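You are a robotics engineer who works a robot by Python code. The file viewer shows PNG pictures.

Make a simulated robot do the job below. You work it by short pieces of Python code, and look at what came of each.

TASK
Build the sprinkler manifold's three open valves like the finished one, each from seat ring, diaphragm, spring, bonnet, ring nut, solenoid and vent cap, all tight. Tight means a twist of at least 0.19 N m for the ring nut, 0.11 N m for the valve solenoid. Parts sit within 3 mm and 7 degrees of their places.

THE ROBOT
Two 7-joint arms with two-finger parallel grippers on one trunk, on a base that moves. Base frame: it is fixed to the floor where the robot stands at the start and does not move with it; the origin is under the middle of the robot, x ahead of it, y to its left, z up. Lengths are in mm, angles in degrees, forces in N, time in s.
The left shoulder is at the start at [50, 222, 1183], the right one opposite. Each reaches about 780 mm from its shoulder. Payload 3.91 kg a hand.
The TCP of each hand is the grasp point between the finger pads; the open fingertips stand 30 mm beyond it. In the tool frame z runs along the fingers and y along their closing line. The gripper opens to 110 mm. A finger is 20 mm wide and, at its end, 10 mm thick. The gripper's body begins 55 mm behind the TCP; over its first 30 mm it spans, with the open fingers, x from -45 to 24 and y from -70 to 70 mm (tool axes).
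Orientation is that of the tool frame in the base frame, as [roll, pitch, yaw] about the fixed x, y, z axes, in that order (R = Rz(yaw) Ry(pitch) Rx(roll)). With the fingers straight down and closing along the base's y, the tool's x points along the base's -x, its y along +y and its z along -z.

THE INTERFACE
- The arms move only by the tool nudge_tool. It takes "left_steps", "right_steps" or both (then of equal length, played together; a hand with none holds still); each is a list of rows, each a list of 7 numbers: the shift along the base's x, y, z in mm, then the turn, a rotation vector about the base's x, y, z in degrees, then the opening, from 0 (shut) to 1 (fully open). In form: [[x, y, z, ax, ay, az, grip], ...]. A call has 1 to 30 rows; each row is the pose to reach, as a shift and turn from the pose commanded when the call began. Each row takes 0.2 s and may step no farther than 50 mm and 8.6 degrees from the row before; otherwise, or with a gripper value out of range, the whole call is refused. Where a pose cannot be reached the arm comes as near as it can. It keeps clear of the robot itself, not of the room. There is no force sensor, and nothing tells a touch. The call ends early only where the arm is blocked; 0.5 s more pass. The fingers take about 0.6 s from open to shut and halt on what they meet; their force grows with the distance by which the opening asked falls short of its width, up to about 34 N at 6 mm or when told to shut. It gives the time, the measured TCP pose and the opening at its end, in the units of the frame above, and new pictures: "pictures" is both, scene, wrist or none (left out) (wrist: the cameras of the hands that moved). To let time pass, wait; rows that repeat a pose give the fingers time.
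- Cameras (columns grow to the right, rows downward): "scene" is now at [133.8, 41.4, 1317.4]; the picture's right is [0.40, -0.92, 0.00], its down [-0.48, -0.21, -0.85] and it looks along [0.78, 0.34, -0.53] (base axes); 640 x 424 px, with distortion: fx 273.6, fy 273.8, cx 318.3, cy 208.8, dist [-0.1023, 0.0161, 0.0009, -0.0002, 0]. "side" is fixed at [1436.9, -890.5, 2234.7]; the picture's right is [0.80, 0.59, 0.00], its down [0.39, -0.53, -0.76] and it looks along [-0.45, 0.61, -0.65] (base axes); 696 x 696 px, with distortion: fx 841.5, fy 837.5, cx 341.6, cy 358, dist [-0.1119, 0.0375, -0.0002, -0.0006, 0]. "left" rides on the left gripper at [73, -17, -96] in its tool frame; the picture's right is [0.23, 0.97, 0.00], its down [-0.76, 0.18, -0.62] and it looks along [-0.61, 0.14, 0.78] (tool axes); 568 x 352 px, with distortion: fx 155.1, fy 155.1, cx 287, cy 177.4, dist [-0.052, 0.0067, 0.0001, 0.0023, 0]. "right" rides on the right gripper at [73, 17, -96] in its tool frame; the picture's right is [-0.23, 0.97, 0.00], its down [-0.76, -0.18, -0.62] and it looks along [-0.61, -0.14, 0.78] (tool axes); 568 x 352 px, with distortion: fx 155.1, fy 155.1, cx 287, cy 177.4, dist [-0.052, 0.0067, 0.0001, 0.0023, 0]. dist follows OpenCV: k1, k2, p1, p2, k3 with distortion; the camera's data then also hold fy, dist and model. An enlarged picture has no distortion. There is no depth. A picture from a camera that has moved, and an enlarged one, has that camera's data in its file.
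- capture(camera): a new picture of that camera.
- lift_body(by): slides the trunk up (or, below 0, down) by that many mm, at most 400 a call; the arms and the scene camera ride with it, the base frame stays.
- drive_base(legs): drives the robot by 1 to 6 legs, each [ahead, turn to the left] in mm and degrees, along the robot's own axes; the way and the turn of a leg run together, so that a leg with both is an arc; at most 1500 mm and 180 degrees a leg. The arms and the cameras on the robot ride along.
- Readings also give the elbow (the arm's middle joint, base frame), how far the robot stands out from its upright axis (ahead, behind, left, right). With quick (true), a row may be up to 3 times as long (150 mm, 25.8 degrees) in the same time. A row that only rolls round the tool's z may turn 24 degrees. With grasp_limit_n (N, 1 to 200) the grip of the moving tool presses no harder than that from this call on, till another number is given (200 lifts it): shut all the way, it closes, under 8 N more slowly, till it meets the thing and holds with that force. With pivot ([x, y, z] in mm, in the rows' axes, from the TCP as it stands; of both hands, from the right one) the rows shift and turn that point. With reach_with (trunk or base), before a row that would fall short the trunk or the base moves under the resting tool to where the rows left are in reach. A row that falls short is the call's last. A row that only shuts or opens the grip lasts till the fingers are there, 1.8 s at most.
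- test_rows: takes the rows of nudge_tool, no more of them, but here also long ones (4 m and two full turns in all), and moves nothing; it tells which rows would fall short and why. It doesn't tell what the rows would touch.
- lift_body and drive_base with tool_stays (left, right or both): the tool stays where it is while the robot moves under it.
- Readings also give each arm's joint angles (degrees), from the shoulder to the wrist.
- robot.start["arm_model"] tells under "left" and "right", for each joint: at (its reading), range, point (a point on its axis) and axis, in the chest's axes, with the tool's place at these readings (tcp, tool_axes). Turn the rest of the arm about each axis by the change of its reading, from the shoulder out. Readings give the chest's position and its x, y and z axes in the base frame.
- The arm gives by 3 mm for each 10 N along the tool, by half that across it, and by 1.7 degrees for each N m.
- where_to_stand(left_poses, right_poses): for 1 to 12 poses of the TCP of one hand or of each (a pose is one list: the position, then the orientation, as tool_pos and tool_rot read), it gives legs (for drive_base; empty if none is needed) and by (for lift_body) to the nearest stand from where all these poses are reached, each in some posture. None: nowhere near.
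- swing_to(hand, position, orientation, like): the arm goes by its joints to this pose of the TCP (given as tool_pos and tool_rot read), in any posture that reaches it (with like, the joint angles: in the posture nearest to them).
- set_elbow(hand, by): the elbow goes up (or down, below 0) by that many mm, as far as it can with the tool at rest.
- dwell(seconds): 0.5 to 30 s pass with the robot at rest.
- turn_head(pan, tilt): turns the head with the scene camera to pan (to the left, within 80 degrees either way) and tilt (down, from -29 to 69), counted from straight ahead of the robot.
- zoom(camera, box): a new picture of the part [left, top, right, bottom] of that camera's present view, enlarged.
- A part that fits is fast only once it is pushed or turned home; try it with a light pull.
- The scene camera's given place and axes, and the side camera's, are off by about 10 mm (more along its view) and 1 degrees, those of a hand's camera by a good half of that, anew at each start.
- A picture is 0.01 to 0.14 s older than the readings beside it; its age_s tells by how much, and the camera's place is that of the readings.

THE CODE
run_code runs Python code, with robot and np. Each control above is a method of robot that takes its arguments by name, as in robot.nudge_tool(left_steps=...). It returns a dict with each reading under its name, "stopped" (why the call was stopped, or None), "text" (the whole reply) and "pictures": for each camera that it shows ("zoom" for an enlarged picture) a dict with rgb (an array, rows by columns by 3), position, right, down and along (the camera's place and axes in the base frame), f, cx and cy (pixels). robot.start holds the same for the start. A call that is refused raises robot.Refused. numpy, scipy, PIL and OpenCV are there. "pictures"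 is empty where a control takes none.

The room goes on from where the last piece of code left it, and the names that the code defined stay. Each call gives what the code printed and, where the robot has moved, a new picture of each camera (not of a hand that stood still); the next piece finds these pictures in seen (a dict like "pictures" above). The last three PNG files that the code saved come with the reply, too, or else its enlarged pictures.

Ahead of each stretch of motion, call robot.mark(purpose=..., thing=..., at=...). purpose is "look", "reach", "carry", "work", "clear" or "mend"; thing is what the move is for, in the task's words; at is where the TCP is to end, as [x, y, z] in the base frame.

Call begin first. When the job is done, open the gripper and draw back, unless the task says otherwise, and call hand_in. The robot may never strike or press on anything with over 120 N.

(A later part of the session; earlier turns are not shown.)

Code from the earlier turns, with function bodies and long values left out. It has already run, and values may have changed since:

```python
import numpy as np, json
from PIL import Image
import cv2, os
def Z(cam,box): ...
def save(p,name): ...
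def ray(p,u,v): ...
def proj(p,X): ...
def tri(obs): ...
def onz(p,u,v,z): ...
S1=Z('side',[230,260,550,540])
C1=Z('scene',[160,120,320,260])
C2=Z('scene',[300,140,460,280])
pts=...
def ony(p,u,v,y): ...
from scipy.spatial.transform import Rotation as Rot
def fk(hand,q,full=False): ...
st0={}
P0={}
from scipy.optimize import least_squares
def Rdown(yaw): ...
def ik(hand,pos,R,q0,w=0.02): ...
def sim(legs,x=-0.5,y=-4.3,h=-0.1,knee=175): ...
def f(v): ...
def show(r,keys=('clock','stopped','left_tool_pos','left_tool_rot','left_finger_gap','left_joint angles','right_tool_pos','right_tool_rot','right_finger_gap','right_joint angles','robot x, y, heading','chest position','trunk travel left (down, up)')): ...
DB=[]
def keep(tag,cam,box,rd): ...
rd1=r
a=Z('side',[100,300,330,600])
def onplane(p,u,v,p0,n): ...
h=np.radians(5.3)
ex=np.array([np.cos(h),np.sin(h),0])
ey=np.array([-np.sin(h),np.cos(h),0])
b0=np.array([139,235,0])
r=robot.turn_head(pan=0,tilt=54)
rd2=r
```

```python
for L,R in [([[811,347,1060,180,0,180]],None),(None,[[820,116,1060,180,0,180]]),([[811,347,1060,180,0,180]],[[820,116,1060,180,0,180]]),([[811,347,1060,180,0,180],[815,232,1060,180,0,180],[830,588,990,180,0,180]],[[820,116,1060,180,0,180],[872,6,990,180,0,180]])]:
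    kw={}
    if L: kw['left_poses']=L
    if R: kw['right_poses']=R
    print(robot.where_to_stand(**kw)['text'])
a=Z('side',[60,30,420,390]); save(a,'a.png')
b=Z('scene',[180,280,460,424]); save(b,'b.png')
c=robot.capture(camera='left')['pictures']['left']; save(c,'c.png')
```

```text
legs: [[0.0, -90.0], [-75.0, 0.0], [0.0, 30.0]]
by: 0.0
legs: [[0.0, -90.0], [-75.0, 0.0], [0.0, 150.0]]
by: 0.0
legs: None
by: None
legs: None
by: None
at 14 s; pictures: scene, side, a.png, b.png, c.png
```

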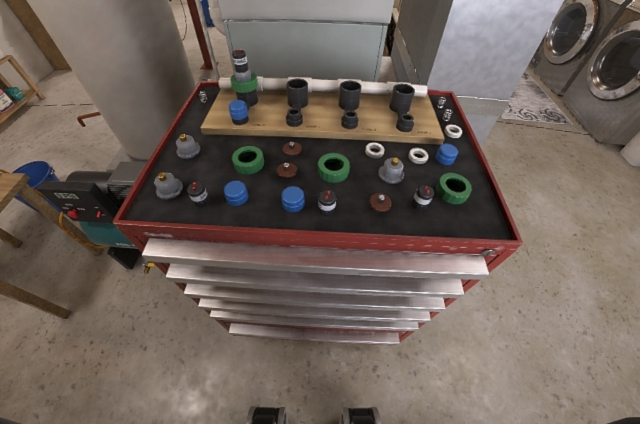

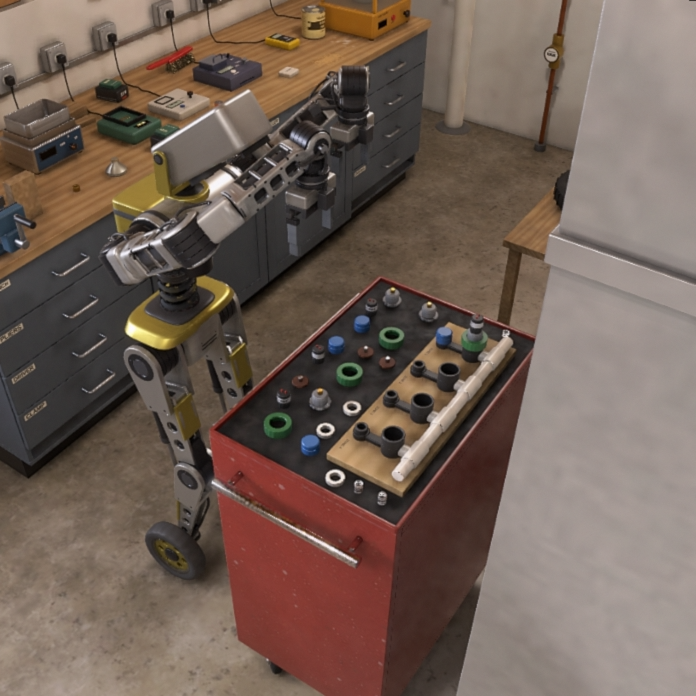

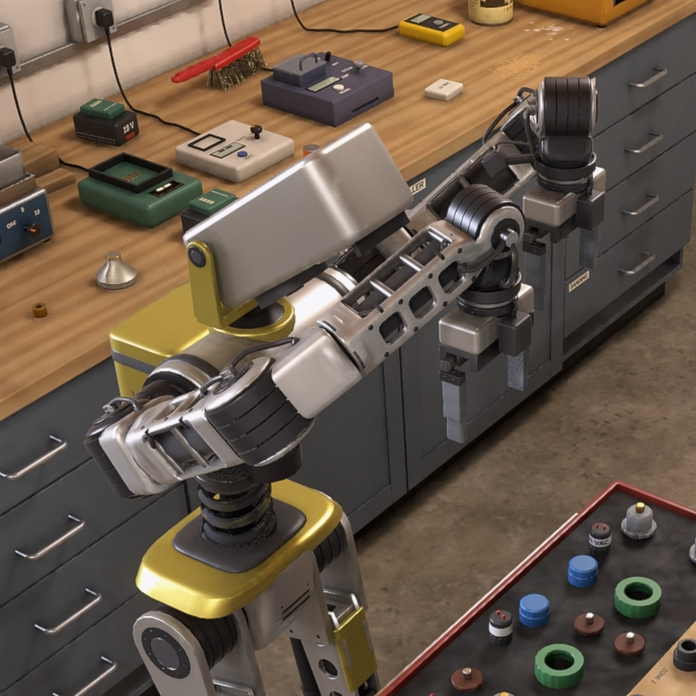

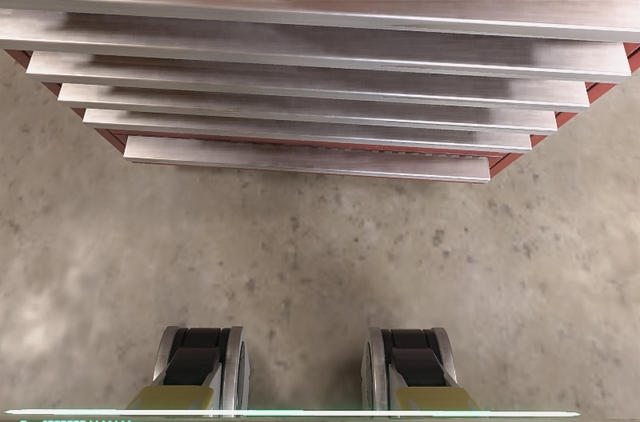

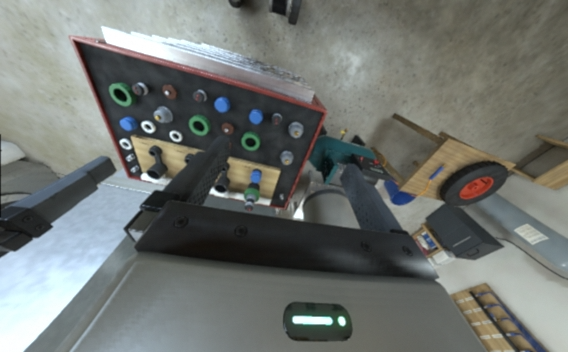

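```python
def stand(L=None,R=None):
    kw={}
    if L: kw['left_poses']=L
    if R: kw['right_poses']=R
    w=robot.where_to_stand(**kw)
    if w['legs'] is None: return None
    x,y,h,_=sim(w['legs'],138.2,235.3,5.2)
    return round(x),round(y),round(h,1),w['by'],'clear',round(467.4-0.04*y-x)
for x in (700,740,770,800,840,880):
    for y in(-100,100,300):
        print('R',x,y,stand(R=[[x,y,1060,180,0,180]]),'| L',x,y+250,stand(L=[[x,y+250,1060,180,0,180]]))
print(stand(L=[[740,500,1060,180,0,180]],R=[[740,50,1060,180,0,180]]))
print(stand(L=[[760,500,1060,180,0,180]],R=[[760,50,1060,180,0,180]]))
```

```text
R 700 -100 (70, 154, 35.2, 0.0, 'clear', 391) | L 700 150 (64, 229, -54.8, 0.0, 'clear', 395)
R 700 100 (131, 310, 20.2, 0.0, 'clear', 324) | L 700 350 (131, 310, -24.8, 0.0, 'clear', 324)
R 700 300 (125, 385, 20.2, 0.0, 'clear', 327) | L 700 550 (131, 310, -24.8, 0.0, 'clear', 324)
R 740 -100 (77, 79, 65.2, 0.0, 'clear', 387) | L 740 150 (131, 310, -54.8, 0.0, 'clear', 324)
R 740 100 (131, 310, 35.2, 0.0, 'clear', 324) | L 740 350 (64, 229, -54.8, 0.0, 'clear', 395)
R 740 300 (131, 310, 35.2, 0.0, 'clear', 324) | L 740 550 (131, 310, -24.8, 0.0, 'clear', 324)
R 770 -100 (84, 4, 65.2, 0.0, 'clear', 383) | L 770 150 (260, -281, -9.8, 0.0, 'clear', 218)
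R 770 100 (131, 310, 35.2, 0.0, 'clear', 324) | L 770 350 (131, 310, -54.8, 0.0, 'clear', 324)
R 770 300 (125, 385, 35.2, 0.0, 'clear', 327) | L 770 550 (131, 310, -54.8, 0.0, 'clear', 324)
R 800 -100 (179, -213, 65.2, 0.0, 'clear', 297) | L 800 150 (131, 310, -84.8, 0.0, 'clear', 324)
R 800 100 (131, 310, 65.2, 0.0, 'clear', 324) | L 800 350 (131, 310, -54.8, 0.0, 'clear', 324)
R 800 300 (131, 310, 65.2, 0.0, 'clear', 324) | L 800 550 (125, 385, -54.8, 0.0, 'clear', 327)
R 840 -100 (179, -213, 65.2, 0.0, 'clear', 297) | L 840 150 (499, -410, 5.2, 0.0, 'clear', -15)
R 840 100 (131, 310, 65.2, 0.0, 'clear', 324) | L 840 350 (131, 310, -54.8, 0.0, 'clear', 324)
R 840 300 (131, 310, 65.2, 0.0, 'clear', 324) | L 840 550 (125, 385, -54.8, 0.0, 'clear', 327)
R 880 -100 (260, -281, 65.2, 0.0, 'clear', 218) | L 880 150 (573, -403, 5.2, 0.0, 'clear', -90)
R 880 100 (131, 310, 65.2, 0.0, 'clear', 324) | L 880 350 (131, 310, -54.8, 0.0, 'clear', 324)
R 880 300 (131, 310, 65.2, 0.0, 'clear', 324) | L 880 550 (376, 935, -84.8, 0.0, 'clear', 54)
None
None
at 14 s; pictures: scene, side
```

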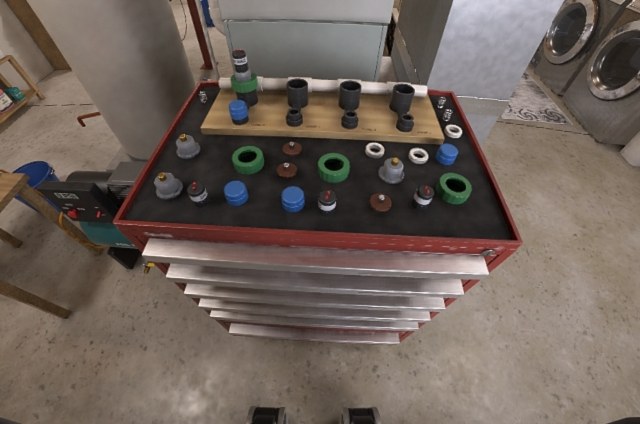

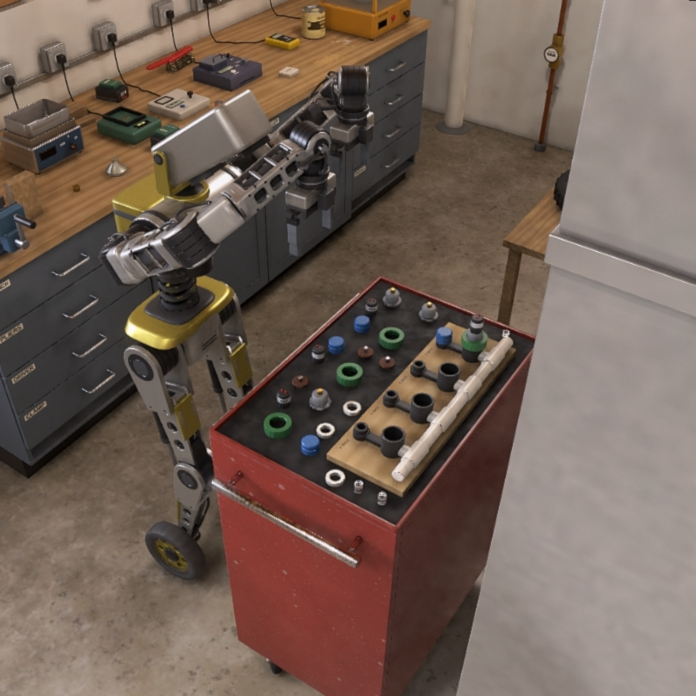

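```python
def gam(p,g=0.45):
    return (255*(np.asarray(p['rgb'])/255.)**g).astype(np.uint8)
n0=len(DB)
for i,bx in enumerate([[190,45,297,116],[275,70,382,141],[365,75,472,146],[360,140,475,216],[270,140,385,216],[150,130,265,206]]): keep('p2S%d'%i,'scene',bx,rd2)
for i,bx in enumerate([[255,350,371,466],[320,400,436,516],[370,335,486,451],[405,290,521,406],[300,275,416,391]]): keep('side%d'%i,'side',bx,rd2)
T={p['tag']:p for p in DB}
Image.fromarray(gam(Z('side',[375,385,445,455]))).save('a.png')
save(T['p2S1'],'b.png'); Image.fromarray(gam(Z('right',[255,160,315,200]))).save('c.png')
```

```text
at 14 s; pictures: a.png, b.png, c.png
```

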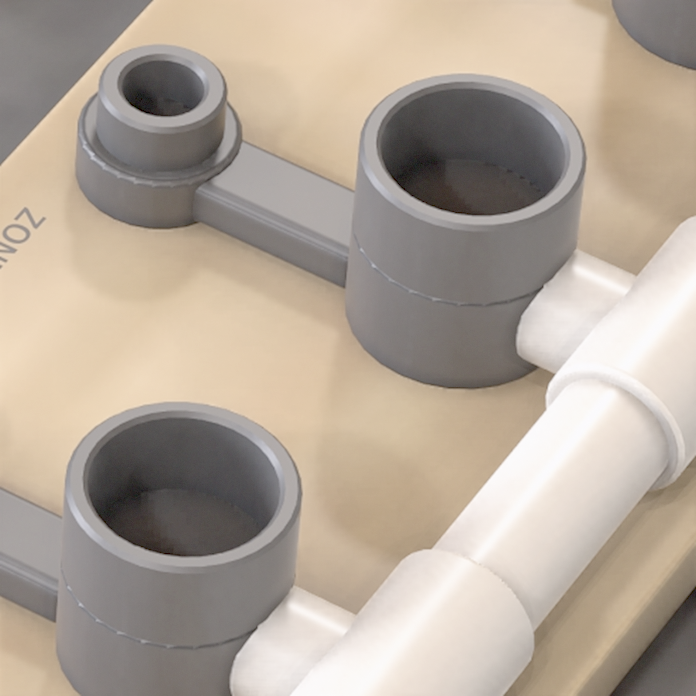

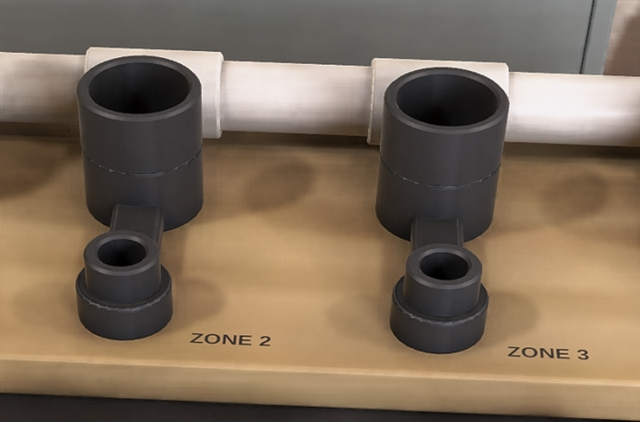

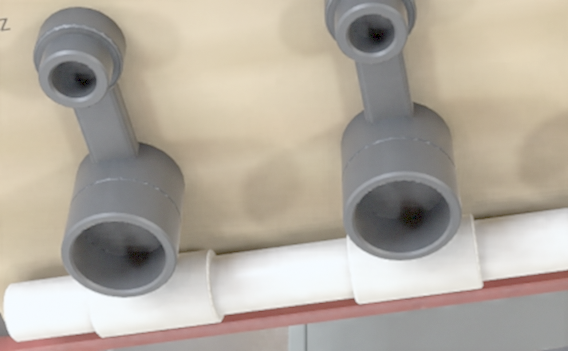

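```python
for nm,p,cam in(('S1',S1,'side'),('C1',C1,'scene'),('C2',C2,'scene')):
    p['tag']=nm;p['cam']=cam;p['stop']='p0'
for k,p in st0.items(): p['tag']='p0'+k;p['cam']='side' if k[0]=='s' else 'scene';p['stop']='p0'; DB.append(p)
for p in DB:
    if 'stop' not in p: p['stop']=p['tag'][:2]
DB+= [S1,C1,C2]
T={p['tag']:p for p in DB}
def add(tag,d):
    for k,uv in d.items(): pts[k].append((T[tag],*uv))
add('p1R1',dict(z4top=(222,242),z3top=(333,226),z2top=(452,211),z4vent=(202,171),z3vent=(320,154),z2vent=(444,134),bonC=(204,38),diaB=(435,49),seat1=(255,86),seat2=(163,92),capC=(103,108),boardc1=(121,143)))
add('p1L1',dict(z4top=(220,262),z4vent=(215,189),z2top=(455,310),bonC=(231,70),diaA=(474,117),seat1=(299,134),seat2=(197,100),seat3=(113,158),capC=(114,90),boardc1=(134,132),nutB=(377,100),capB=(455,33)))
add('p2S1',dict(z2top=(138,85),z3top=(447,98),z2vent=(122,252),z3vent=(444,266)))
CAL={c:np.zeros(6) for c in('side','scene','left','right')}  # translation (cam axes, mm), rotvec (cam axes, deg)
def cor(p,cal=None,extra=None):
    c=CAL[p['cam']] if cal is None else cal
    R=np.stack([p['right'],p['down'],p['along']],1).astype(float)
    u,_,vt=np.linalg.svd(R);R=u@vt
    q=dict(p); q['position']=np.array(p['position'])+R@c[:3]
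    R2=R@Rot.from_rotvec(np.radians(c[3:6])).as_matrix()
    if extra is not None:
        q['position']=q['position']+extra[:3]; R2=Rot.from_rotvec(np.radians(extra[3:6])).as_matrix()@R2
    q['right'],q['down'],q['along']=R2.T
    return q
names=sorted(pts); cams=list(CAL)
sig={'side':[8,8,15,.7,.7,.7],'scene':[8,8,15,.7,.7,.7],'left':[4,4,8,.4,.4,.4],'right':[4,4,8,.4,.4,.4]}
def res(v):
    out=[]
    for i,k in enumerate(names):
        for p,u,w in pts[k]:
            j=cams.index(p['cam']); out+=list((proj(cor(p,v[6*j:6*j+6]),v[24+3*i:27+3*i])[0]-[u,w])/1.2)
    for j,c in enumerate(cams): out+=list(v[6*j:6*j+6]/sig[c])
    X={k:v[24+3*i:27+3*i] for i,k in enumerate(names)}
    for g in(['bonA','bonB','bonC'],['capA','capB','capC'],['nutA','nutB','nutC'],['z2top','z3top','z4top'],['seat1','seat2','seat3'],['solA','solB','solC'],['spr1','spr2','spr3'],['diaA','diaB','diaC']):
        out+=[(X[g[0]][2]-X[g[1]][2])/.3,(X[g[2]][2]-X[g[1]][2])/.3]
    return np.array(out)
s=least_squares(res,np.r_[np.zeros(24),np.concatenate([P0[k] for k in names])],loss='soft_l1')
np.set_printoptions(precision=2)
for j,c in enumerate(cams): CAL[c]=s.x[6*j:6*j+6].copy(); print(c,CAL[c])
P1={k:s.x[24+3*i:27+3*i].copy() for i,k in enumerate(names)}
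for k in names: print(k,P1[k])
print(np.sqrt(np.mean(s.fun**2)))
```

```text
side [-2.49 -0.06  1.35 -0.22  0.45 -0.25]
scene [-0.29 -0.08 -0.2   0.72  0.36 -0.51]
left [-0.13 -1.65  1.61  0.64  0.2  -0.09]
right [ 0.63  1.75 -0.64 -0.33 -0.16 -0.01]
boardc1 [739.7   25.78 974.95]
boardc2 [713.9  542.4  975.75]
bonA [ 550.42  544.18 1001.93]
bonB [ 653.94  548.58 1001.91]
bonC [ 629.91  144.57 1001.9 ]
cap0 [ 745.98  462.66 1015.9 ]
capA [549.47 415.3  984.53]
capB [545.87 316.21 984.51]
capC [692.69  29.41 984.45]
cart1 [469.26 613.3  966.51]
diaA [614.2  338.42 983.22]
diaB [674.27 337.71 983.24]
diaC [555.98 168.65 983.23]
nutA [632.6  416.07 982.3 ]
nutB [628.53 252.48 982.32]
nutC [603.57  33.41 982.35]
seat1 [694.36 173.35 969.56]
seat2 [688.73  85.9  969.55]
seat3 [782.77  -7.12 969.56]
sol0 [ 821.62  466.08 1090.71]
solA [533.19 475.63 996.94]
solB [538.09 257.77 996.97]
solC [567.59  97.02 996.98]
spr1 [844.37 590.   980.27]
spr2 [834.69  -1.57 980.28]
spr3 [888.3    2.63 980.26]
z2top [ 826.35  348.77 1025.59]
z2vent [ 752.2   344.84 1002.22]
z3top [ 830.63  230.82 1025.61]
z3vent [ 758.14  227.04 1001.6 ]
z4top [ 836.44  114.49 1025.59]
z4vent [ 761.59  109.74 1002.78]
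0.4810518244558064
at 14 s; pictures: none, as the robot has not moved
```

```python
from scipy.ndimage import map_coordinates, gaussian_filter
def zoom_at(cam,X,half,ref=None):
    """enlarged picture round world point X, about +-half mm"""
    full=robot.capture(camera=cam)['pictures'][cam] if ref is None else ref
    full=dict(full); full['cam']=cam; q=cor(full)
    uv=proj(q,np.array(X,float))[0]; d=np.linalg.norm(np.array(X)-q['position']); 
    zc=(np.array(X)-q['position'])@q['along']
    H,W=full['rgb'].shape[:2]; hy=half*full['f']/zc; hx=hy*W/H
    if cam!='side': hy=max(hy,H/16); hx=hy*W/H
    box=[max(0,uv[0]-hx),max(0,uv[1]-hy),min(W,uv[0]+hx),min(H,uv[1]+hy)]
    p=dict(Z(cam,[int(round(b)) for b in box])); p['cam']=cam; return p
def prep(p):
    if 'g' not in p:
        im=np.sqrt(np.asarray(p['rgb'],float)/255.)*255
        p['g']=[(gaussian_filter(im[...,c],1.0,order=(0,1)),gaussian_filter(im[...,c],1.0,order=(1,0))) for c in range(3)]
    return p
def gradn(p,uv,n):
    prep(p); s=0
    for gx,gy in p['g']:
        s=s+(map_coordinates(gx,[uv[...,1],uv[...,0]],order=1)*n[...,0]+map_coordinates(gy,[uv[...,1],uv[...,0]],order=1)*n[...,1])**2
    return np.sqrt(s)
def section(p,xy,z0,z1,R,mode='side',res=0.1):
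    # picture resampled on the vertical plane through the axis, facing the camera
    q=cor(p); d=np.array([xy[0],xy[1],0])-q['position']; d[2]=0; d/=np.linalg.norm(d); t=np.array([d[1],-d[0],0])
    rr=np.arange(-R,R,res); zz=np.arange(z1,z0,-res)
    X=np.array([xy[0],xy[1],0])+rr[None,:,None]*t+zz[:,None,None]*np.array([0,0,1.])
    uv=proj(q,X.reshape(-1,3)).reshape(len(zz),len(rr),2).astype(np.float32)
    return cv2.remap(gam(p,0.6),uv[...,0],uv[...,1],cv2.INTER_CUBIC)
fullS=robot.capture(camera='side')['pictures']['side']; fullC=robot.capture(camera='scene')['pictures']['scene']
HI={}
for k in['z3top','z3vent','seat2','diaB','spr2','bonB','nutB','solB','capC','sol0','cap0']:
    X=P1[k]-[0,0,15 if k!='sol0' else 50]
    hf=36 if k!='sol0' else 75
    HI[k]=[zoom_at('side',X,hf,fullS),zoom_at('scene',X,hf,fullC)]
    for p in HI[k]: p['stop']='p2'
def rzmap(k,z0,z1,R):
    rr=np.arange(1,R,0.2);zz=np.arange(z1,z0,-0.2); M=[]
    for p in HI[k]:
        q=cor(p); a0=np.arctan2(*(q['position']-P1[k])[[1,0]]); an=a0+np.radians(np.linspace(-75,75,31))
        c=np.stack([np.cos(an),np.sin(an),0*an],-1); tg=np.stack([-np.sin(an),np.cos(an),0*an],-1)
        X=np.array([*P1[k][:2],0])+rr[None,:,None,None]*c+zz[:,None,None,None]*np.array([0,0,1.])
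        uv=proj(q,X.reshape(-1,3)); tv=proj(q,(X+0.1*tg).reshape(-1,3))-uv; tv/=np.linalg.norm(tv,axis=1)[:,None]
        g=gradn(p,uv,np.stack([tv[:,1],-tv[:,0]],-1)).reshape(X.shape[:3])
        M.append(np.exp(np.log(g+0.5).mean(-1)))
    return rr,zz,M
from scipy.ndimage import maximum_filter
for k,z0,z1,R in[('z3top',970,1030,28),('z3vent',970,1006,20),('seat2',954,974,23),('diaB',954,988,23),('bonB',954,1006,28),('nutB',954,988,34),('solB',954,1004,19),('capC',954,990,24),('sol0',995,1098,34),('cap0',970,1020,24)]:
    rr,zz,M=rzmap(k,z0,z1,R); print(k)
    for m in M:
        pk=np.argwhere((m==maximum_filter(m,7))); pk=sorted(pk,key=lambda ij:-m[tuple(ij)])[:9 if k!='sol0' else 14]
        print('   ',' '.join('(%.1f,%.1f|%.0f)'%(rr[j],zz[i],m[i,j]) for i,j in sorted(pk,key=lambda ij:ij[0])))
def mosaic(ims,n,name,w=None):
    h=max(i.shape[0] for i in ims); w=max(i.shape[1] for i in ims); rows=(len(ims)+n-1)//n
    M=np.zeros((rows*h,n*w,3),np.uint8)
    for k,i in enumerate(ims): M[k//n*h:k//n*h+i.shape[0],k%n*w:k%n*w+i.shape[1]]=i
    Image.fromarray(M).save(name)
mosaic([cv2.resize(gam(HI[k][0],.7),(420,420),interpolation=cv2.INTER_AREA) for k in['diaB','spr2','bonB','nutB','solB','capC']],3,'a.png')
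mosaic([gam(HI[k][1],.7)[:,110:530] for k in['diaB','spr2','bonB','nutB','solB','capC']],3,'b.png')
```

```text
z3top
    (22.6,1026.2|9) (18.2,1022.6|9) (17.0,1021.0|10) (13.2,1017.2|7) (9.8,1013.8|7) (1.0,1005.4|35) (1.0,1002.8|8) (1.0,1000.8|9) (21.6,974.2|10)
    (24.6,1028.6|14) (19.6,1025.4|40) (24.2,1025.0|14) (17.4,1022.6|10) (11.8,1020.6|10) (10.0,1019.6|11) (7.8,1018.4|13) (1.0,1015.0|51) (23.8,978.0|14)
z3vent
    (12.8,1003.8|12) (9.4,1003.6|42) (14.2,1003.2|12) (1.0,995.4|40) (18.0,992.6|11) (18.0,991.2|14) (1.0,990.4|11) (17.0,990.0|11) (18.6,978.8|12)
    (9.2,1001.8|44) (14.0,1001.4|15) (4.8,998.6|23) (1.2,996.4|52) (18.6,991.2|14) (17.0,989.8|19) (16.0,987.6|12) (1.0,978.2|16) (17.8,976.2|41)
seat2
    (1.0,972.4|22) (19.6,971.0|6) (17.8,969.0|9) (11.2,967.6|70) (18.6,967.6|26) (6.8,962.8|11) (18.6,959.6|36) (3.8,959.6|13) (1.0,956.8|40)
    (1.0,970.0|34) (20.4,970.0|10) (10.2,967.6|30) (17.2,967.2|10) (20.2,961.8|21) (1.0,960.2|60) (17.0,959.0|25) (12.2,954.6|13) (1.6,954.2|13)
diaB
    (4.4,985.4|12) (4.8,983.8|31) (1.0,982.4|12) (1.2,980.4|24) (18.0,973.6|10) (5.0,973.0|9) (18.6,972.2|12) (16.0,969.8|9) (18.6,968.0|16)
    (1.0,987.4|28) (2.8,980.2|49) (1.0,978.6|57) (5.0,971.6|11) (4.0,970.6|11) (18.6,970.4|14) (1.0,968.0|11) (18.4,966.2|15) (1.0,954.4|13)
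bonB
    (4.2,1003.0|27) (6.0,1002.4|19) (4.8,1001.4|19) (1.2,1000.6|29) (3.8,1000.6|18) (1.0,998.6|20) (6.2,993.8|19) (1.0,989.6|21) (23.4,965.6|21)
    (5.4,1001.4|24) (3.8,1000.2|26) (1.0,998.2|36) (6.8,993.6|16) (1.2,989.6|31) (22.0,963.8|14) (20.4,961.8|15) (18.6,960.2|14) (16.8,958.6|14)
nutB
    (1.0,983.4|9) (15.2,977.2|14) (11.6,973.8|8) (10.0,972.2|9) (8.6,971.0|9) (7.6,970.0|9) (5.4,968.0|11) (1.0,964.2|39) (1.0,955.4|9)
    (2.2,985.4|6) (1.0,984.8|6) (30.0,982.6|7) (29.8,980.8|9) (28.4,980.8|8) (18.0,980.0|59) (27.6,978.2|8) (1.0,962.6|45) (28.6,960.2|20)
solB
    (12.2,999.4|15) (13.4,997.0|10) (14.4,991.2|39) (1.0,986.0|11) (6.0,983.6|10) (1.0,979.4|36) (14.2,978.8|42) (1.0,967.2|34) (1.0,963.2|10)
    (11.6,994.2|13) (13.4,993.4|14) (14.6,988.0|51) (14.0,987.0|51) (1.0,980.6|12) (1.0,977.0|14) (14.4,975.6|56) (1.0,969.8|42) (1.0,957.0|43)
capC
    (16.2,984.8|10) (19.0,984.0|7) (19.6,975.0|9) (18.0,973.0|11) (19.0,972.4|14) (16.6,969.6|8) (1.0,964.2|8) (19.0,959.4|19) (1.0,954.2|11)
    (19.0,975.6|11) (20.0,975.0|11) (17.6,973.0|13) (15.6,971.4|10) (4.6,962.8|10) (20.0,962.0|15) (1.0,961.6|11) (18.2,960.4|16) (1.0,960.2|14)
sol0
    (1.0,1094.2|16) (12.2,1092.2|19) (11.2,1091.4|20) (1.0,1084.4|18) (14.4,1083.8|35) (1.0,1083.2|17) (1.0,1073.2|42) (14.0,1071.2|35) (1.0,1061.0|43) (14.6,1053.4|23) (10.8,1050.2|16) (4.0,1044.8|17) (1.0,1043.8|17) (1.0,1042.4|21)
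    (1.0,1097.0|27) (13.6,1083.8|59) (7.8,1081.0|30) (1.0,1078.6|57) (13.8,1071.8|57) (1.6,1070.8|34) (8.8,1069.2|30) (1.2,1066.2|55) (1.0,1061.6|25) (16.0,1055.6|23) (14.2,1054.6|27) (12.2,1053.6|28) (3.6,1049.0|34) (2.0,1048.0|34)
cap0
    (17.6,1018.6|9) (1.0,1004.8|16) (20.0,992.4|9) (16.4,988.8|9) (1.0,976.8|13) (16.8,976.2|9) (16.0,975.2|10) (14.0,973.4|8) (10.8,970.8|8)
    (18.0,1006.2|9) (19.6,1006.0|11) (18.8,992.2|26) (1.2,980.4|23) (17.8,977.4|39) (12.2,973.2|13) (10.4,972.0|13) (9.0,971.0|13) (7.8,970.2|14)
at 14 s; pictures: a.png, b.png
```

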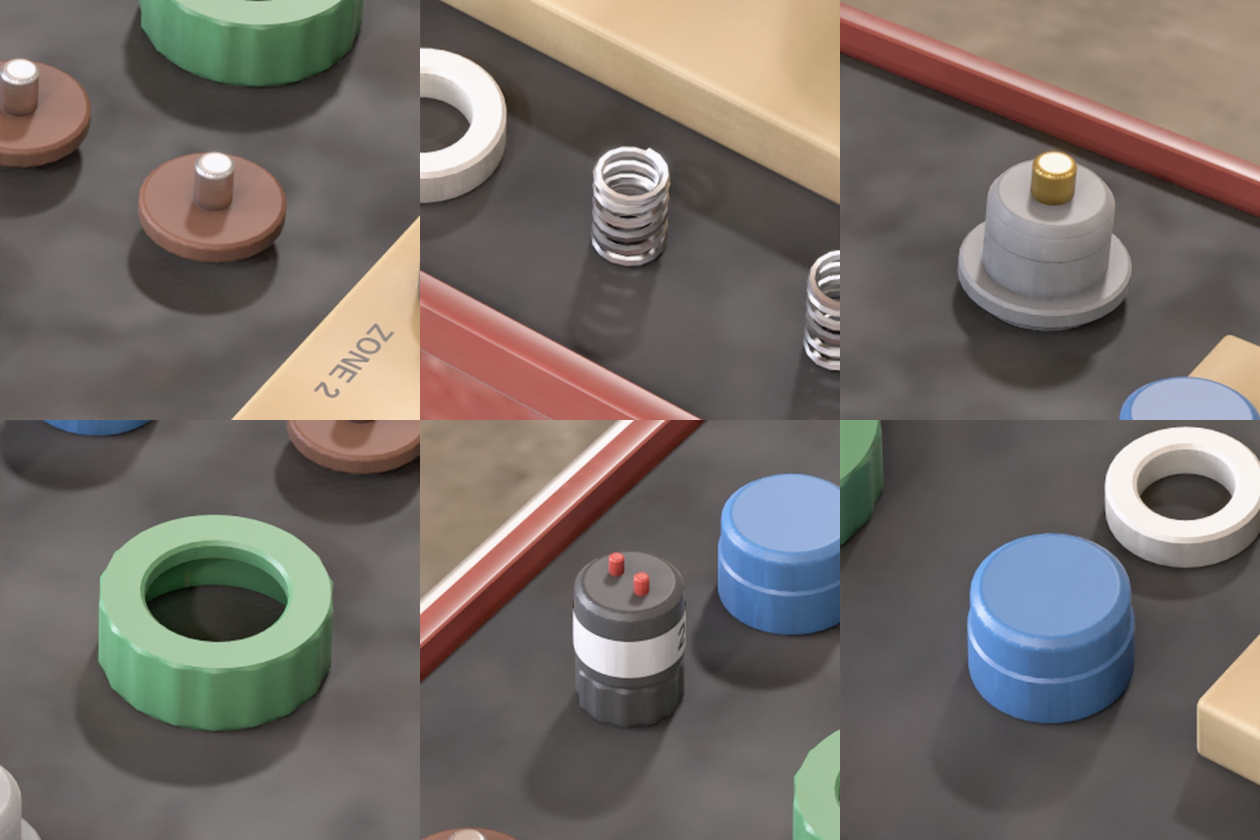

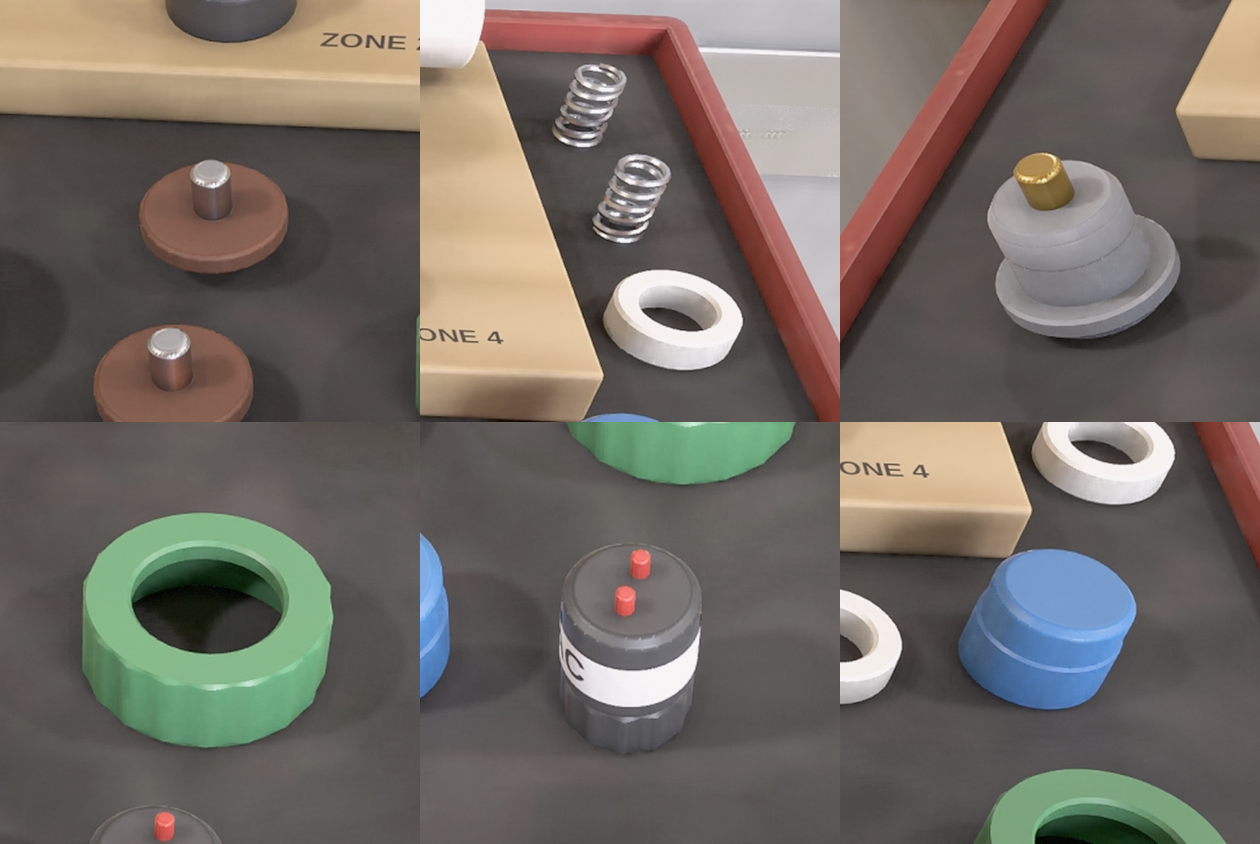

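```python
src=r'''
from matplotlib.path import Path as _P
'''
PAR={};PRI={}
def par(n,v,s):
    PAR[n]=float(v);PRI[n]=(float(v),float(s))
DIM={'seat':dict(ro=18.7,ri=11.2,h=9,c=.8),
'dia':dict(ro=18.5,z1=7,z2=11.5,rp=5,h=24,c=.8),
'bon':dict(rf=23.5,z1=6,z2=10,rb=16.7,z3=34,rs=5.8,h=43,c=1.2),
'nut':dict(ro=29.5,rh=18,h=22.5,t=5,c=.9),
'sol':dict(r=14.2,l0=18,l1=30,h=37.5,c=1.8),
'cap':dict(r=19.5,h=25,c=2,g=14.5),
'body':dict(ro=23.7,ri=19.5,h=49.5,hf=25,c=1),
'vent':dict(rb=18.2,h1=15,ro=13.8,ri=9.2,h=26,c=1),
'spr':dict(r=9.6,h=23)}
for t,d in DIM.items():
    for k,v in d.items(): par(t+'.'+k,v,0.3 if k=='c' else 1.5)
def profile(t,P):
    g=lambda k:P[t+'.'+k]
    if t=='seat':
        ro,ri,h,c=map(g,('ro','ri','h','c')); v=[(ri+c,0),(ro-c,0),(ro,c),(ro,h-c),(ro-c,h),(ri+c,h),(ri,h-c),(ri,c)]
    elif t=='dia':
        ro,z1,z2,rp,h,c=map(g,('ro','z1','z2','rp','h','c')); v=[(0,0),(9.5,0),(10.5,1),(10.5,z1),(ro-c,z1),(ro,z1+c),(ro,z2-c),(ro-c,z2),(rp,z2),(rp,h-1),(rp-1,h),(0,h)]
    elif t=='bon':
        rf,z1,z2,rb,z3,rs,h,c=map(g,('rf','z1','z2','rb','z3','rs','h','c')); v=[(0,0),(17.5,0),(18.5,1),(18.5,z1),(rf-.5,z1),(rf,z1+.5),(rf,z2-.5),(rf-.5,z2),(rb,z2),(rb,z3-c),(rb-c,z3),(rs,z3),(rs,h-1),(rs-1,h),(0,h)]
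    elif t=='nut':
        ro,rh,h,tt,c=map(g,('ro','rh','h','t','c')); v=[(24.5,0),(ro-c,0),(ro,c),(ro,h-c),(ro-c,h),(rh+c,h),(rh,h-c),(rh,h-tt),(24.5,h-tt)]
    elif t=='sol':
        r,l0,l1,h,c=map(g,('r','l0','l1','h','c')); v=[(0,0),(r-1,0),(r-.3,.7),(r,l0),(r,l1),(r,h-c),(r-c,h),(0,h)]
    elif t=='cap':
        r,h,c,gg=map(g,('r','h','c','g')); v=[(0,0),(r-.7,0),(r,.7),(r,h-c),(r-c,h),(0,h)]
    elif t=='body':
        ro,ri,h,hf,c=map(g,('ro','ri','h','hf','c')); v=[(0,0),(ro,0),(ro,h-c),(ro-c,h),(ri+c,h),(ri,h-c),(ri,hf),(0,hf)]
    elif t=='vent':
        rb,h1,ro,ri,h,c=map(g,('rb','h1','ro','ri','h','c')); v=[(0,0),(rb,0),(rb,h1-c),(rb-c,h1),(ro,h1),(ro,h-c),(ro-c,h),(ri+c,h),(ri,h-c),(ri,h1),(0,h1)]
    elif t=='spr':
        r,h=g('r'),g('h'); v=[(r-2,0),(r,0),(r,h),(r-2,h)]
    return np.array(v,float)
par('table',959,10);par('board',976,10)
OBJ={}
def obj(n,t,x,y,base,dz=0,sz=0.02,sxy=5,st=0.001):
    OBJ[n]=dict(t=t,base=base); par(n+'.x',x,sxy);par(n+'.y',y,sxy);par(n+'.z',dz,sz);par(n+'.a',0,st);par(n+'.b',0,st)
for k in P1:
    if k[:-1] in('bon','cap','dia','nut','sol','spr','seat') and k[-1]!='0': obj(k,k[:-1],*P1[k][:2],'table')
for z in'234': obj('body'+z,'body',*P1['z%stop'%z][:2],'board'); obj('vent'+z,'vent',*P1['z%svent'%z][:2],'board')
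obj('body1','body',*P1['sol0'][:2],'board'); obj('vent1','vent',*P1['cap0'][:2],'board')
obj('cap0','cap',*P1['cap0'][:2],'board',16,3); obj('sol0','sol',*P1['sol0'][:2],'board',77.5,3); obj('nut0','nut',*P1['sol0'][:2],'board',36,3); obj('bon0','bon',*P1['sol0'][:2],'board',43.5,3)
for c in CAL:
    for i in range(6): par('%s.%d'%(c,i),0,sig[c][i]); PAR['%s.%d'%(c,i)]=CAL[c][i]
def ekey(p): return None if p['cam']=='side' else p['cam']+'@'+p['stop']
def camP(p,P=PAR):
    e=ekey(p)
    if e and e+'.0' not in PAR:
        for i in range(6): par('%s.%d'%(e,i),0,0.6 if i<3 else 0.06); P[e+'.%d'%i]=0.
    return cor(p,np.array([P['%s.%d'%(p['cam'],i)] for i in range(6)]),None if e is None else np.array([P['%s.%d'%(e,i)] for i in range(6)]))
def opose(n,P=PAR):
    o=OBJ[n]; return np.array([P[n+'.x'],P[n+'.y'],(P[o['base']] if o['base'] else 0)+P[n+'.z']]),Rot.from_rotvec(np.radians([P[n+'.a'],P[n+'.b'],0])).as_matrix()
def opts(n,S,P=PAR):
    v=profile(OBJ[n]['t'],P); i=S[:,0].astype(int); rz=v[i]*(1-S[:,1:2])+v[(i+1)%len(v)]*S[:,1:2]
    c,R=opose(n,P); return c+np.stack([rz[:,0]*np.cos(S[:,2]),rz[:,0]*np.sin(S[:,2]),rz[:,1]],-1)@R.T
def omask(t):
    v=profile(t,PAR); m=np.zeros((700,400),np.uint8); cv2.fillPoly(m,[np.round(v*10).astype(np.int32)],1)
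    m2=cv2.erode(m,np.ones((3,3),np.uint8)); m2[0]=0; return m2
def tool_of(p):
    rd=p.get('rd'); 
    if rd is None: return []
    return [(np.array(rd[h+'_tool_pos']),Rot.from_euler('xyz',rd[h+'_tool_rot'],degrees=True).as_matrix(),rd[h+'_finger_gap']) for h in('left','right')]
def hidden(X,o,scene,p):
    d=o-X; L=np.linalg.norm(d,axis=1,keepdims=True); d=d/L; hid=np.zeros(len(X),bool)
    s=np.r_[np.arange(0.6,12,0.5),np.arange(12,190,1.2)]
    for m in scene:
        c,R=opose(m); cc=c+[0,0,20]; tt=((cc-X)*d).sum(1); near=np.linalg.norm(X+np.clip(tt,0,None)[:,None]*d-cc,axis=1)<48
        if not near.any(): continue
        Q=((X[near,None]+s[None,:,None]*d[near,None])-c)@R; r=(np.hypot(Q[...,0],Q[...,1])*10).round().astype(int); z=(Q[...,2]*10).round().astype(int)
        ok=(r<400)&(z>=0)&(z<700); mk=omask(OBJ[m]['t']); hh=np.zeros(r.shape,bool); hh[ok]=mk[z[ok],r[ok]]>0
        hid[np.where(near)[0][hh.any(1)]]=True
    for t,R,gap in tool_of(p):
        o_=(X-t)@R; d_=d@R; 
        bx=[([-12,gap/2-1,0],[12,gap/2+12,32]),([-12,gap/2-1,-60],[12,gap/2+18,5]),([-12,-gap/2-12,0],[12,-gap/2+1,32]),([-12,-gap/2-18,-60],[12,-gap/2+1,5]),([-45,-75,-100],[27,75,-52])]
        for lo,hi in bx:
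            with np.errstate(divide='ignore',invalid='ignore'):
                t1=(np.array(lo)-o_)/d_;t2=(np.array(hi)-o_)/d_
            tn=np.minimum(t1,t2).max(1);tf=np.maximum(t1,t2).min(1); hid|=(tn<tf)&(tf>0)&(tn<L[:,0])
    return hid
def samples(p,n,scene,N=48):
    q=camP(p); t=OBJ[n]['t']; v=profile(t,PAR); c,R=opose(n); o=(q['position']-c)@R; m=len(v)
    e=np.roll(v,-1,0)-v; ln=np.linalg.norm(e,axis=1); nr=np.stack([e[:,1],-e[:,0]],-1)/ln[:,None]
    S=[];D=[];W=[]; an=np.linspace(0,2*np.pi,N,endpoint=False); ro=o[0]*np.cos(an)+o[1]*np.sin(an)
    for i in range(m):
        if v[i,0]<1: continue
        f=[nr[j,0]*(ro-v[i,0])+nr[j,1]*(o[2]-v[i,1])>0 for j in(i-1,i)]
        conv=e[i-1,0]*e[i,1]-e[i-1,1]*e[i,0]>0
        for k in range(N):
            if f[0][k]!=f[1][k] and conv: w=1.
            elif f[0][k] and f[1][k]: w=1. if (t=='sol' and i in(3,4)) else 0.35
            else: continue
            if v[i,0]<7 and k%2: continue
            S.append((i,0,an[k]));D.append((i,0,an[k]+.01));W.append(w)
        if abs(nr[i,1])<.1 and nr[i,0]>0 and ln[i]>3:
            a0=np.arctan2(o[1],o[0]); da=np.arccos(v[i,0]/np.hypot(o[0],o[1])) if np.hypot(o[0],o[1])>v[i,0] else None
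            if da is not None:
                for fr in np.linspace(.1,.9,int(ln[i]/2.5)+1):
                    for sg in(-1,1): S.append((i,fr,a0+sg*da));D.append((i,fr+.01,a0+sg*da));W.append(1.)
    if not S: return None
    S=np.array(S);D=np.array(D);W=np.array(W); X=opts(n,S)
    if ((X-q['position'])@q['along']).min()<10: return None
    uv=proj(q,X); H,Wd=p['rgb'].shape[:2]; ok=(uv[:,0]>6)&(uv[:,0]<Wd-7)&(uv[:,1]>6)&(uv[:,1]<H-7)
    if ok.sum()<8: return None
    S,D,W,X,uv=S[ok],D[ok],W[ok],X[ok],uv[ok]; ok=~hidden(X,q['position'],scene,p)
    if ok.sum()<8: return None
    S,D,W,X,uv=S[ok],D[ok],W[ok],X[ok],uv[ok]
    tv=proj(q,opts(n,D))-uv; tv/=np.linalg.norm(tv,axis=1)[:,None]+1e-12
    return dict(p=p,n=n,S=S,W=W,uv=uv,N=np.stack([tv[:,1],-tv[:,0]],-1),k=q['f']/np.mean((X-q['position'])@q['along']))
def measure(g,win):
    w=max(win*g['k'],2.0); s=np.linspace(-w,w,41); U=g['uv'][:,None]+s[None,:,None]*g['N'][:,None]
    G=gradn(g['p'],U,np.broadcast_to(g['N'][:,None],U.shape)); pk=np.zeros_like(G,bool); pk[:,1:-1]=(G[:,1:-1]>=G[:,:-2])&(G[:,1:-1]>G[:,2:])
    sc=np.where(pk,np.sqrt(G)*np.exp(-.5*(s/(.7*w))**2),0); j=sc.argmax(1).clip(1,39); i=np.arange(len(j))
    den=G[i,j-1]-2*G[i,j]+G[i,j+1]; off=np.where(den<-1e-9,.5*(G[i,j-1]-G[i,j+1])/np.minimum(den,-1e-9),0).clip(-1,1)
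    g['m']=g['uv']+(s[j]+off*(s[1]-s[0]))[:,None]*g['N']; g['w']=g['W']*(sc.max(1)>0)*np.clip((G[i,j]-1.2)/6,0,1)
    g['sig']=np.hypot(0.25*g['k'],0.5)*2.5  # px; inflated as the samples are not independent
def gres(g,P): return ((proj(camP(g['p'],P),opts(g['n'],g['S'],P))-g['m'])*g['N']).sum(1)
def gpars(g):
    n=g['n'];t=OBJ[n]['t'];p=g['p']; L=[n+'.'+k for k in'xyzab']+[t+'.'+k for k in DIM[t]]+['%s.%d'%(p['cam'],i) for i in range(6)]
    if OBJ[n]['base']: L.append(OBJ[n]['base'])
    if ekey(p): L+=['%s.%d'%(ekey(p),i) for i in range(6)]
    return L
def gjac(g,free):
    r=gres(g,PAR); L=[k for k in gpars(g) if free(k) and PRI[k][1]>0.01]; J=np.zeros((len(r),len(L)))
    for j,k in enumerate(L):
        v=PAR[k];PAR[k]=v+.01;J[:,j]=(gres(g,PAR)-r)/.01;PAR[k]=v
    return r,L,J
def solve(G,free=lambda k:True,its=4,rob=0.35):
    JJ=[gjac(g,free) for g in G]; K=sorted({k for _,L,_ in JJ for k in L}); ix={k:i for i,k in enumerate(K)}; dx=np.zeros(len(K))
    pm=np.array([PRI[k][0]-PAR[k] for k in K]);pw=np.array([PRI[k][1]**-2 for k in K])
    for it in range(its):
        A=np.diag(pw);b=pw*pm
        for g,(r,L,J) in zip(G,JJ):
            I=[ix[k] for k in L]; rr=r+J@dx[I]; w=g['w']/g['sig']**2/(1+(rr/max(rob*g['k'],.7))**2)
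            A[np.ix_(I,I)]+=J.T@(w[:,None]*J); b[I]-=J.T@(w*r)
        dx=np.linalg.solve(A,b)
    for k,d in zip(K,dx): PAR[k]+=d
    return dict(zip(K,np.sqrt(np.diag(np.linalg.inv(A)))))
def groups(pics,win,only=None):
    G=[]
    for p in pics:
        q=camP(p)
        for n in p['scene']:
            if OBJ[n]['t']=='spr' or (only and n not in only): continue
            c=opose(n)[0]+[0,0,15]
            if (c-q['position'])@q['along']<20: continue
            uv=proj(q,c)[0]; H,W=p['rgb'].shape[:2]; mg=25*q['f']/((c-q['position'])@q['along'])
            if not(-mg<uv[0]<W+mg and -mg<uv[1]<H+mg): continue
            g=samples(p,n,p['scene'])
            if g: measure(g,win);G.append(g)
    return G
def overlay(p,G=None,sc=1,g_=0.7):
    im=cv2.resize(gam(p,g_),None,fx=sc,fy=sc,interpolation=cv2.INTER_CUBIC)
    for n in p['scene']:
        g=samples(p,n,p['scene'],72)
        if g:
            for uv,w in zip(g['uv'],g['W']): cv2.circle(im,tuple(np.round(((uv+.5)*sc-.5)*16).astype(int)),12,(255,0,0) if w>.5 else (255,255,0),-1,cv2.LINE_AA,4)
    return im
for k in HI:
    for j,p in enumerate(HI[k]): p['tag']='hi%s%d'%(k,j); p['rd']=DB[n0]['rd']; DB.append(p)
T={p['tag']:p for p in DB}
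SC0=list(OBJ)
for p in DB: p['scene']=SC0
import time;t0=time.time()
for win,rob in((3,1.5),(2,1),(1.2,.5)):
    G=groups(DB,win); sd_=solve(G,rob=rob); print(len(G),time.time()-t0)
def rep(pre): print({k:round(v,2) for k,v in PAR.items() if k.startswith(pre)})
for t in list(DIM)+list(CAL): rep(t+'.')
rep('table');rep('board')
mosaic([overlay(T[t]) for t in('p1R1','p1L1','p2S1','p2S3')],2,'a.png')
mosaic([overlay(T[t]) for t in('side0','side3')],2,'b.png')
```

```text
423 6.417386054992676
421 11.04076886177063
424 14.649948358535767
{'seat.ro': np.float64(18.75), 'seat.ri': np.float64(11.26), 'seat.h': np.float64(8.32), 'seat.c': np.float64(0.07)}
{'dia.ro': np.float64(18.53), 'dia.z1': np.float64(7.32), 'dia.z2': np.float64(11.41), 'dia.rp': np.float64(4.84), 'dia.h': np.float64(24.3), 'dia.c': np.float64(0.05)}
{'bon.rf': np.float64(23.48), 'bon.z1': np.float64(4.97), 'bon.z2': np.float64(9.76), 'bon.rb': np.float64(17.0), 'bon.z3': np.float64(33.19), 'bon.rs': np.float64(5.86), 'bon.h': np.float64(43.17), 'bon.c': np.float64(2.19)}
{'nut.ro': np.float64(28.97), 'nut.rh': np.float64(17.7), 'nut.h': np.float64(19.7), 'nut.t': np.float64(4.28), 'nut.c': np.float64(0.15)}
{'sol.r': np.float64(13.95), 'sol.l0': np.float64(17.1), 'sol.l1': np.float64(29.42), 'sol.h': np.float64(37.4), 'sol.c': np.float64(2.0)}
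{'cap.r': np.float64(18.73), 'cap.h': np.float64(23.65), 'cap.c': np.float64(0.75), 'cap.g': np.float64(14.5)}
{'body.ro': np.float64(23.6), 'body.ri': np.float64(19.23), 'body.h': np.float64(48.38), 'body.hf': np.float64(25.58), 'body.c': np.float64(1.57)}
{'vent.rb': np.float64(17.59), 'vent.h1': np.float64(13.47), 'vent.ro': np.float64(13.93), 'vent.ri': np.float64(8.7), 'vent.h': np.float64(25.18), 'vent.c': np.float64(0.15)}
{'spr.r': 9.6, 'spr.h': 23.0}
{'side.0': np.float64(-1.63), 'side.1': np.float64(1.24), 'side.2': np.float64(9.11), 'side.3': np.float64(-0.22), 'side.4': np.float64(0.4), 'side.5': np.float64(-0.44)}
{'scene.0': np.float64(-0.7), 'scene.1': np.float64(-1.04), 'scene.2': np.float64(2.78), 'scene.3': np.float64(0.55), 'scene.4': np.float64(0.44), 'scene.5': np.float64(-0.56)}
{'left.0': np.float64(-0.92), 'left.1': np.float64(-4.22), 'left.2': np.float64(0.95), 'left.3': np.float64(0.54), 'left.4': np.float64(0.31), 'left.5': np.float64(-0.1)}
{'right.0': np.float64(2.24), 'right.1': np.float64(1.3), 'right.2': np.float64(-0.33), 'right.3': np.float64(-0.14), 'right.4': np.float64(-0.27), 'right.5': np.float64(-0.01)}
{'table': np.float64(959.24)}
{'board': np.float64(976.13)}
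at 14 s; pictures: a.png, b.png
```

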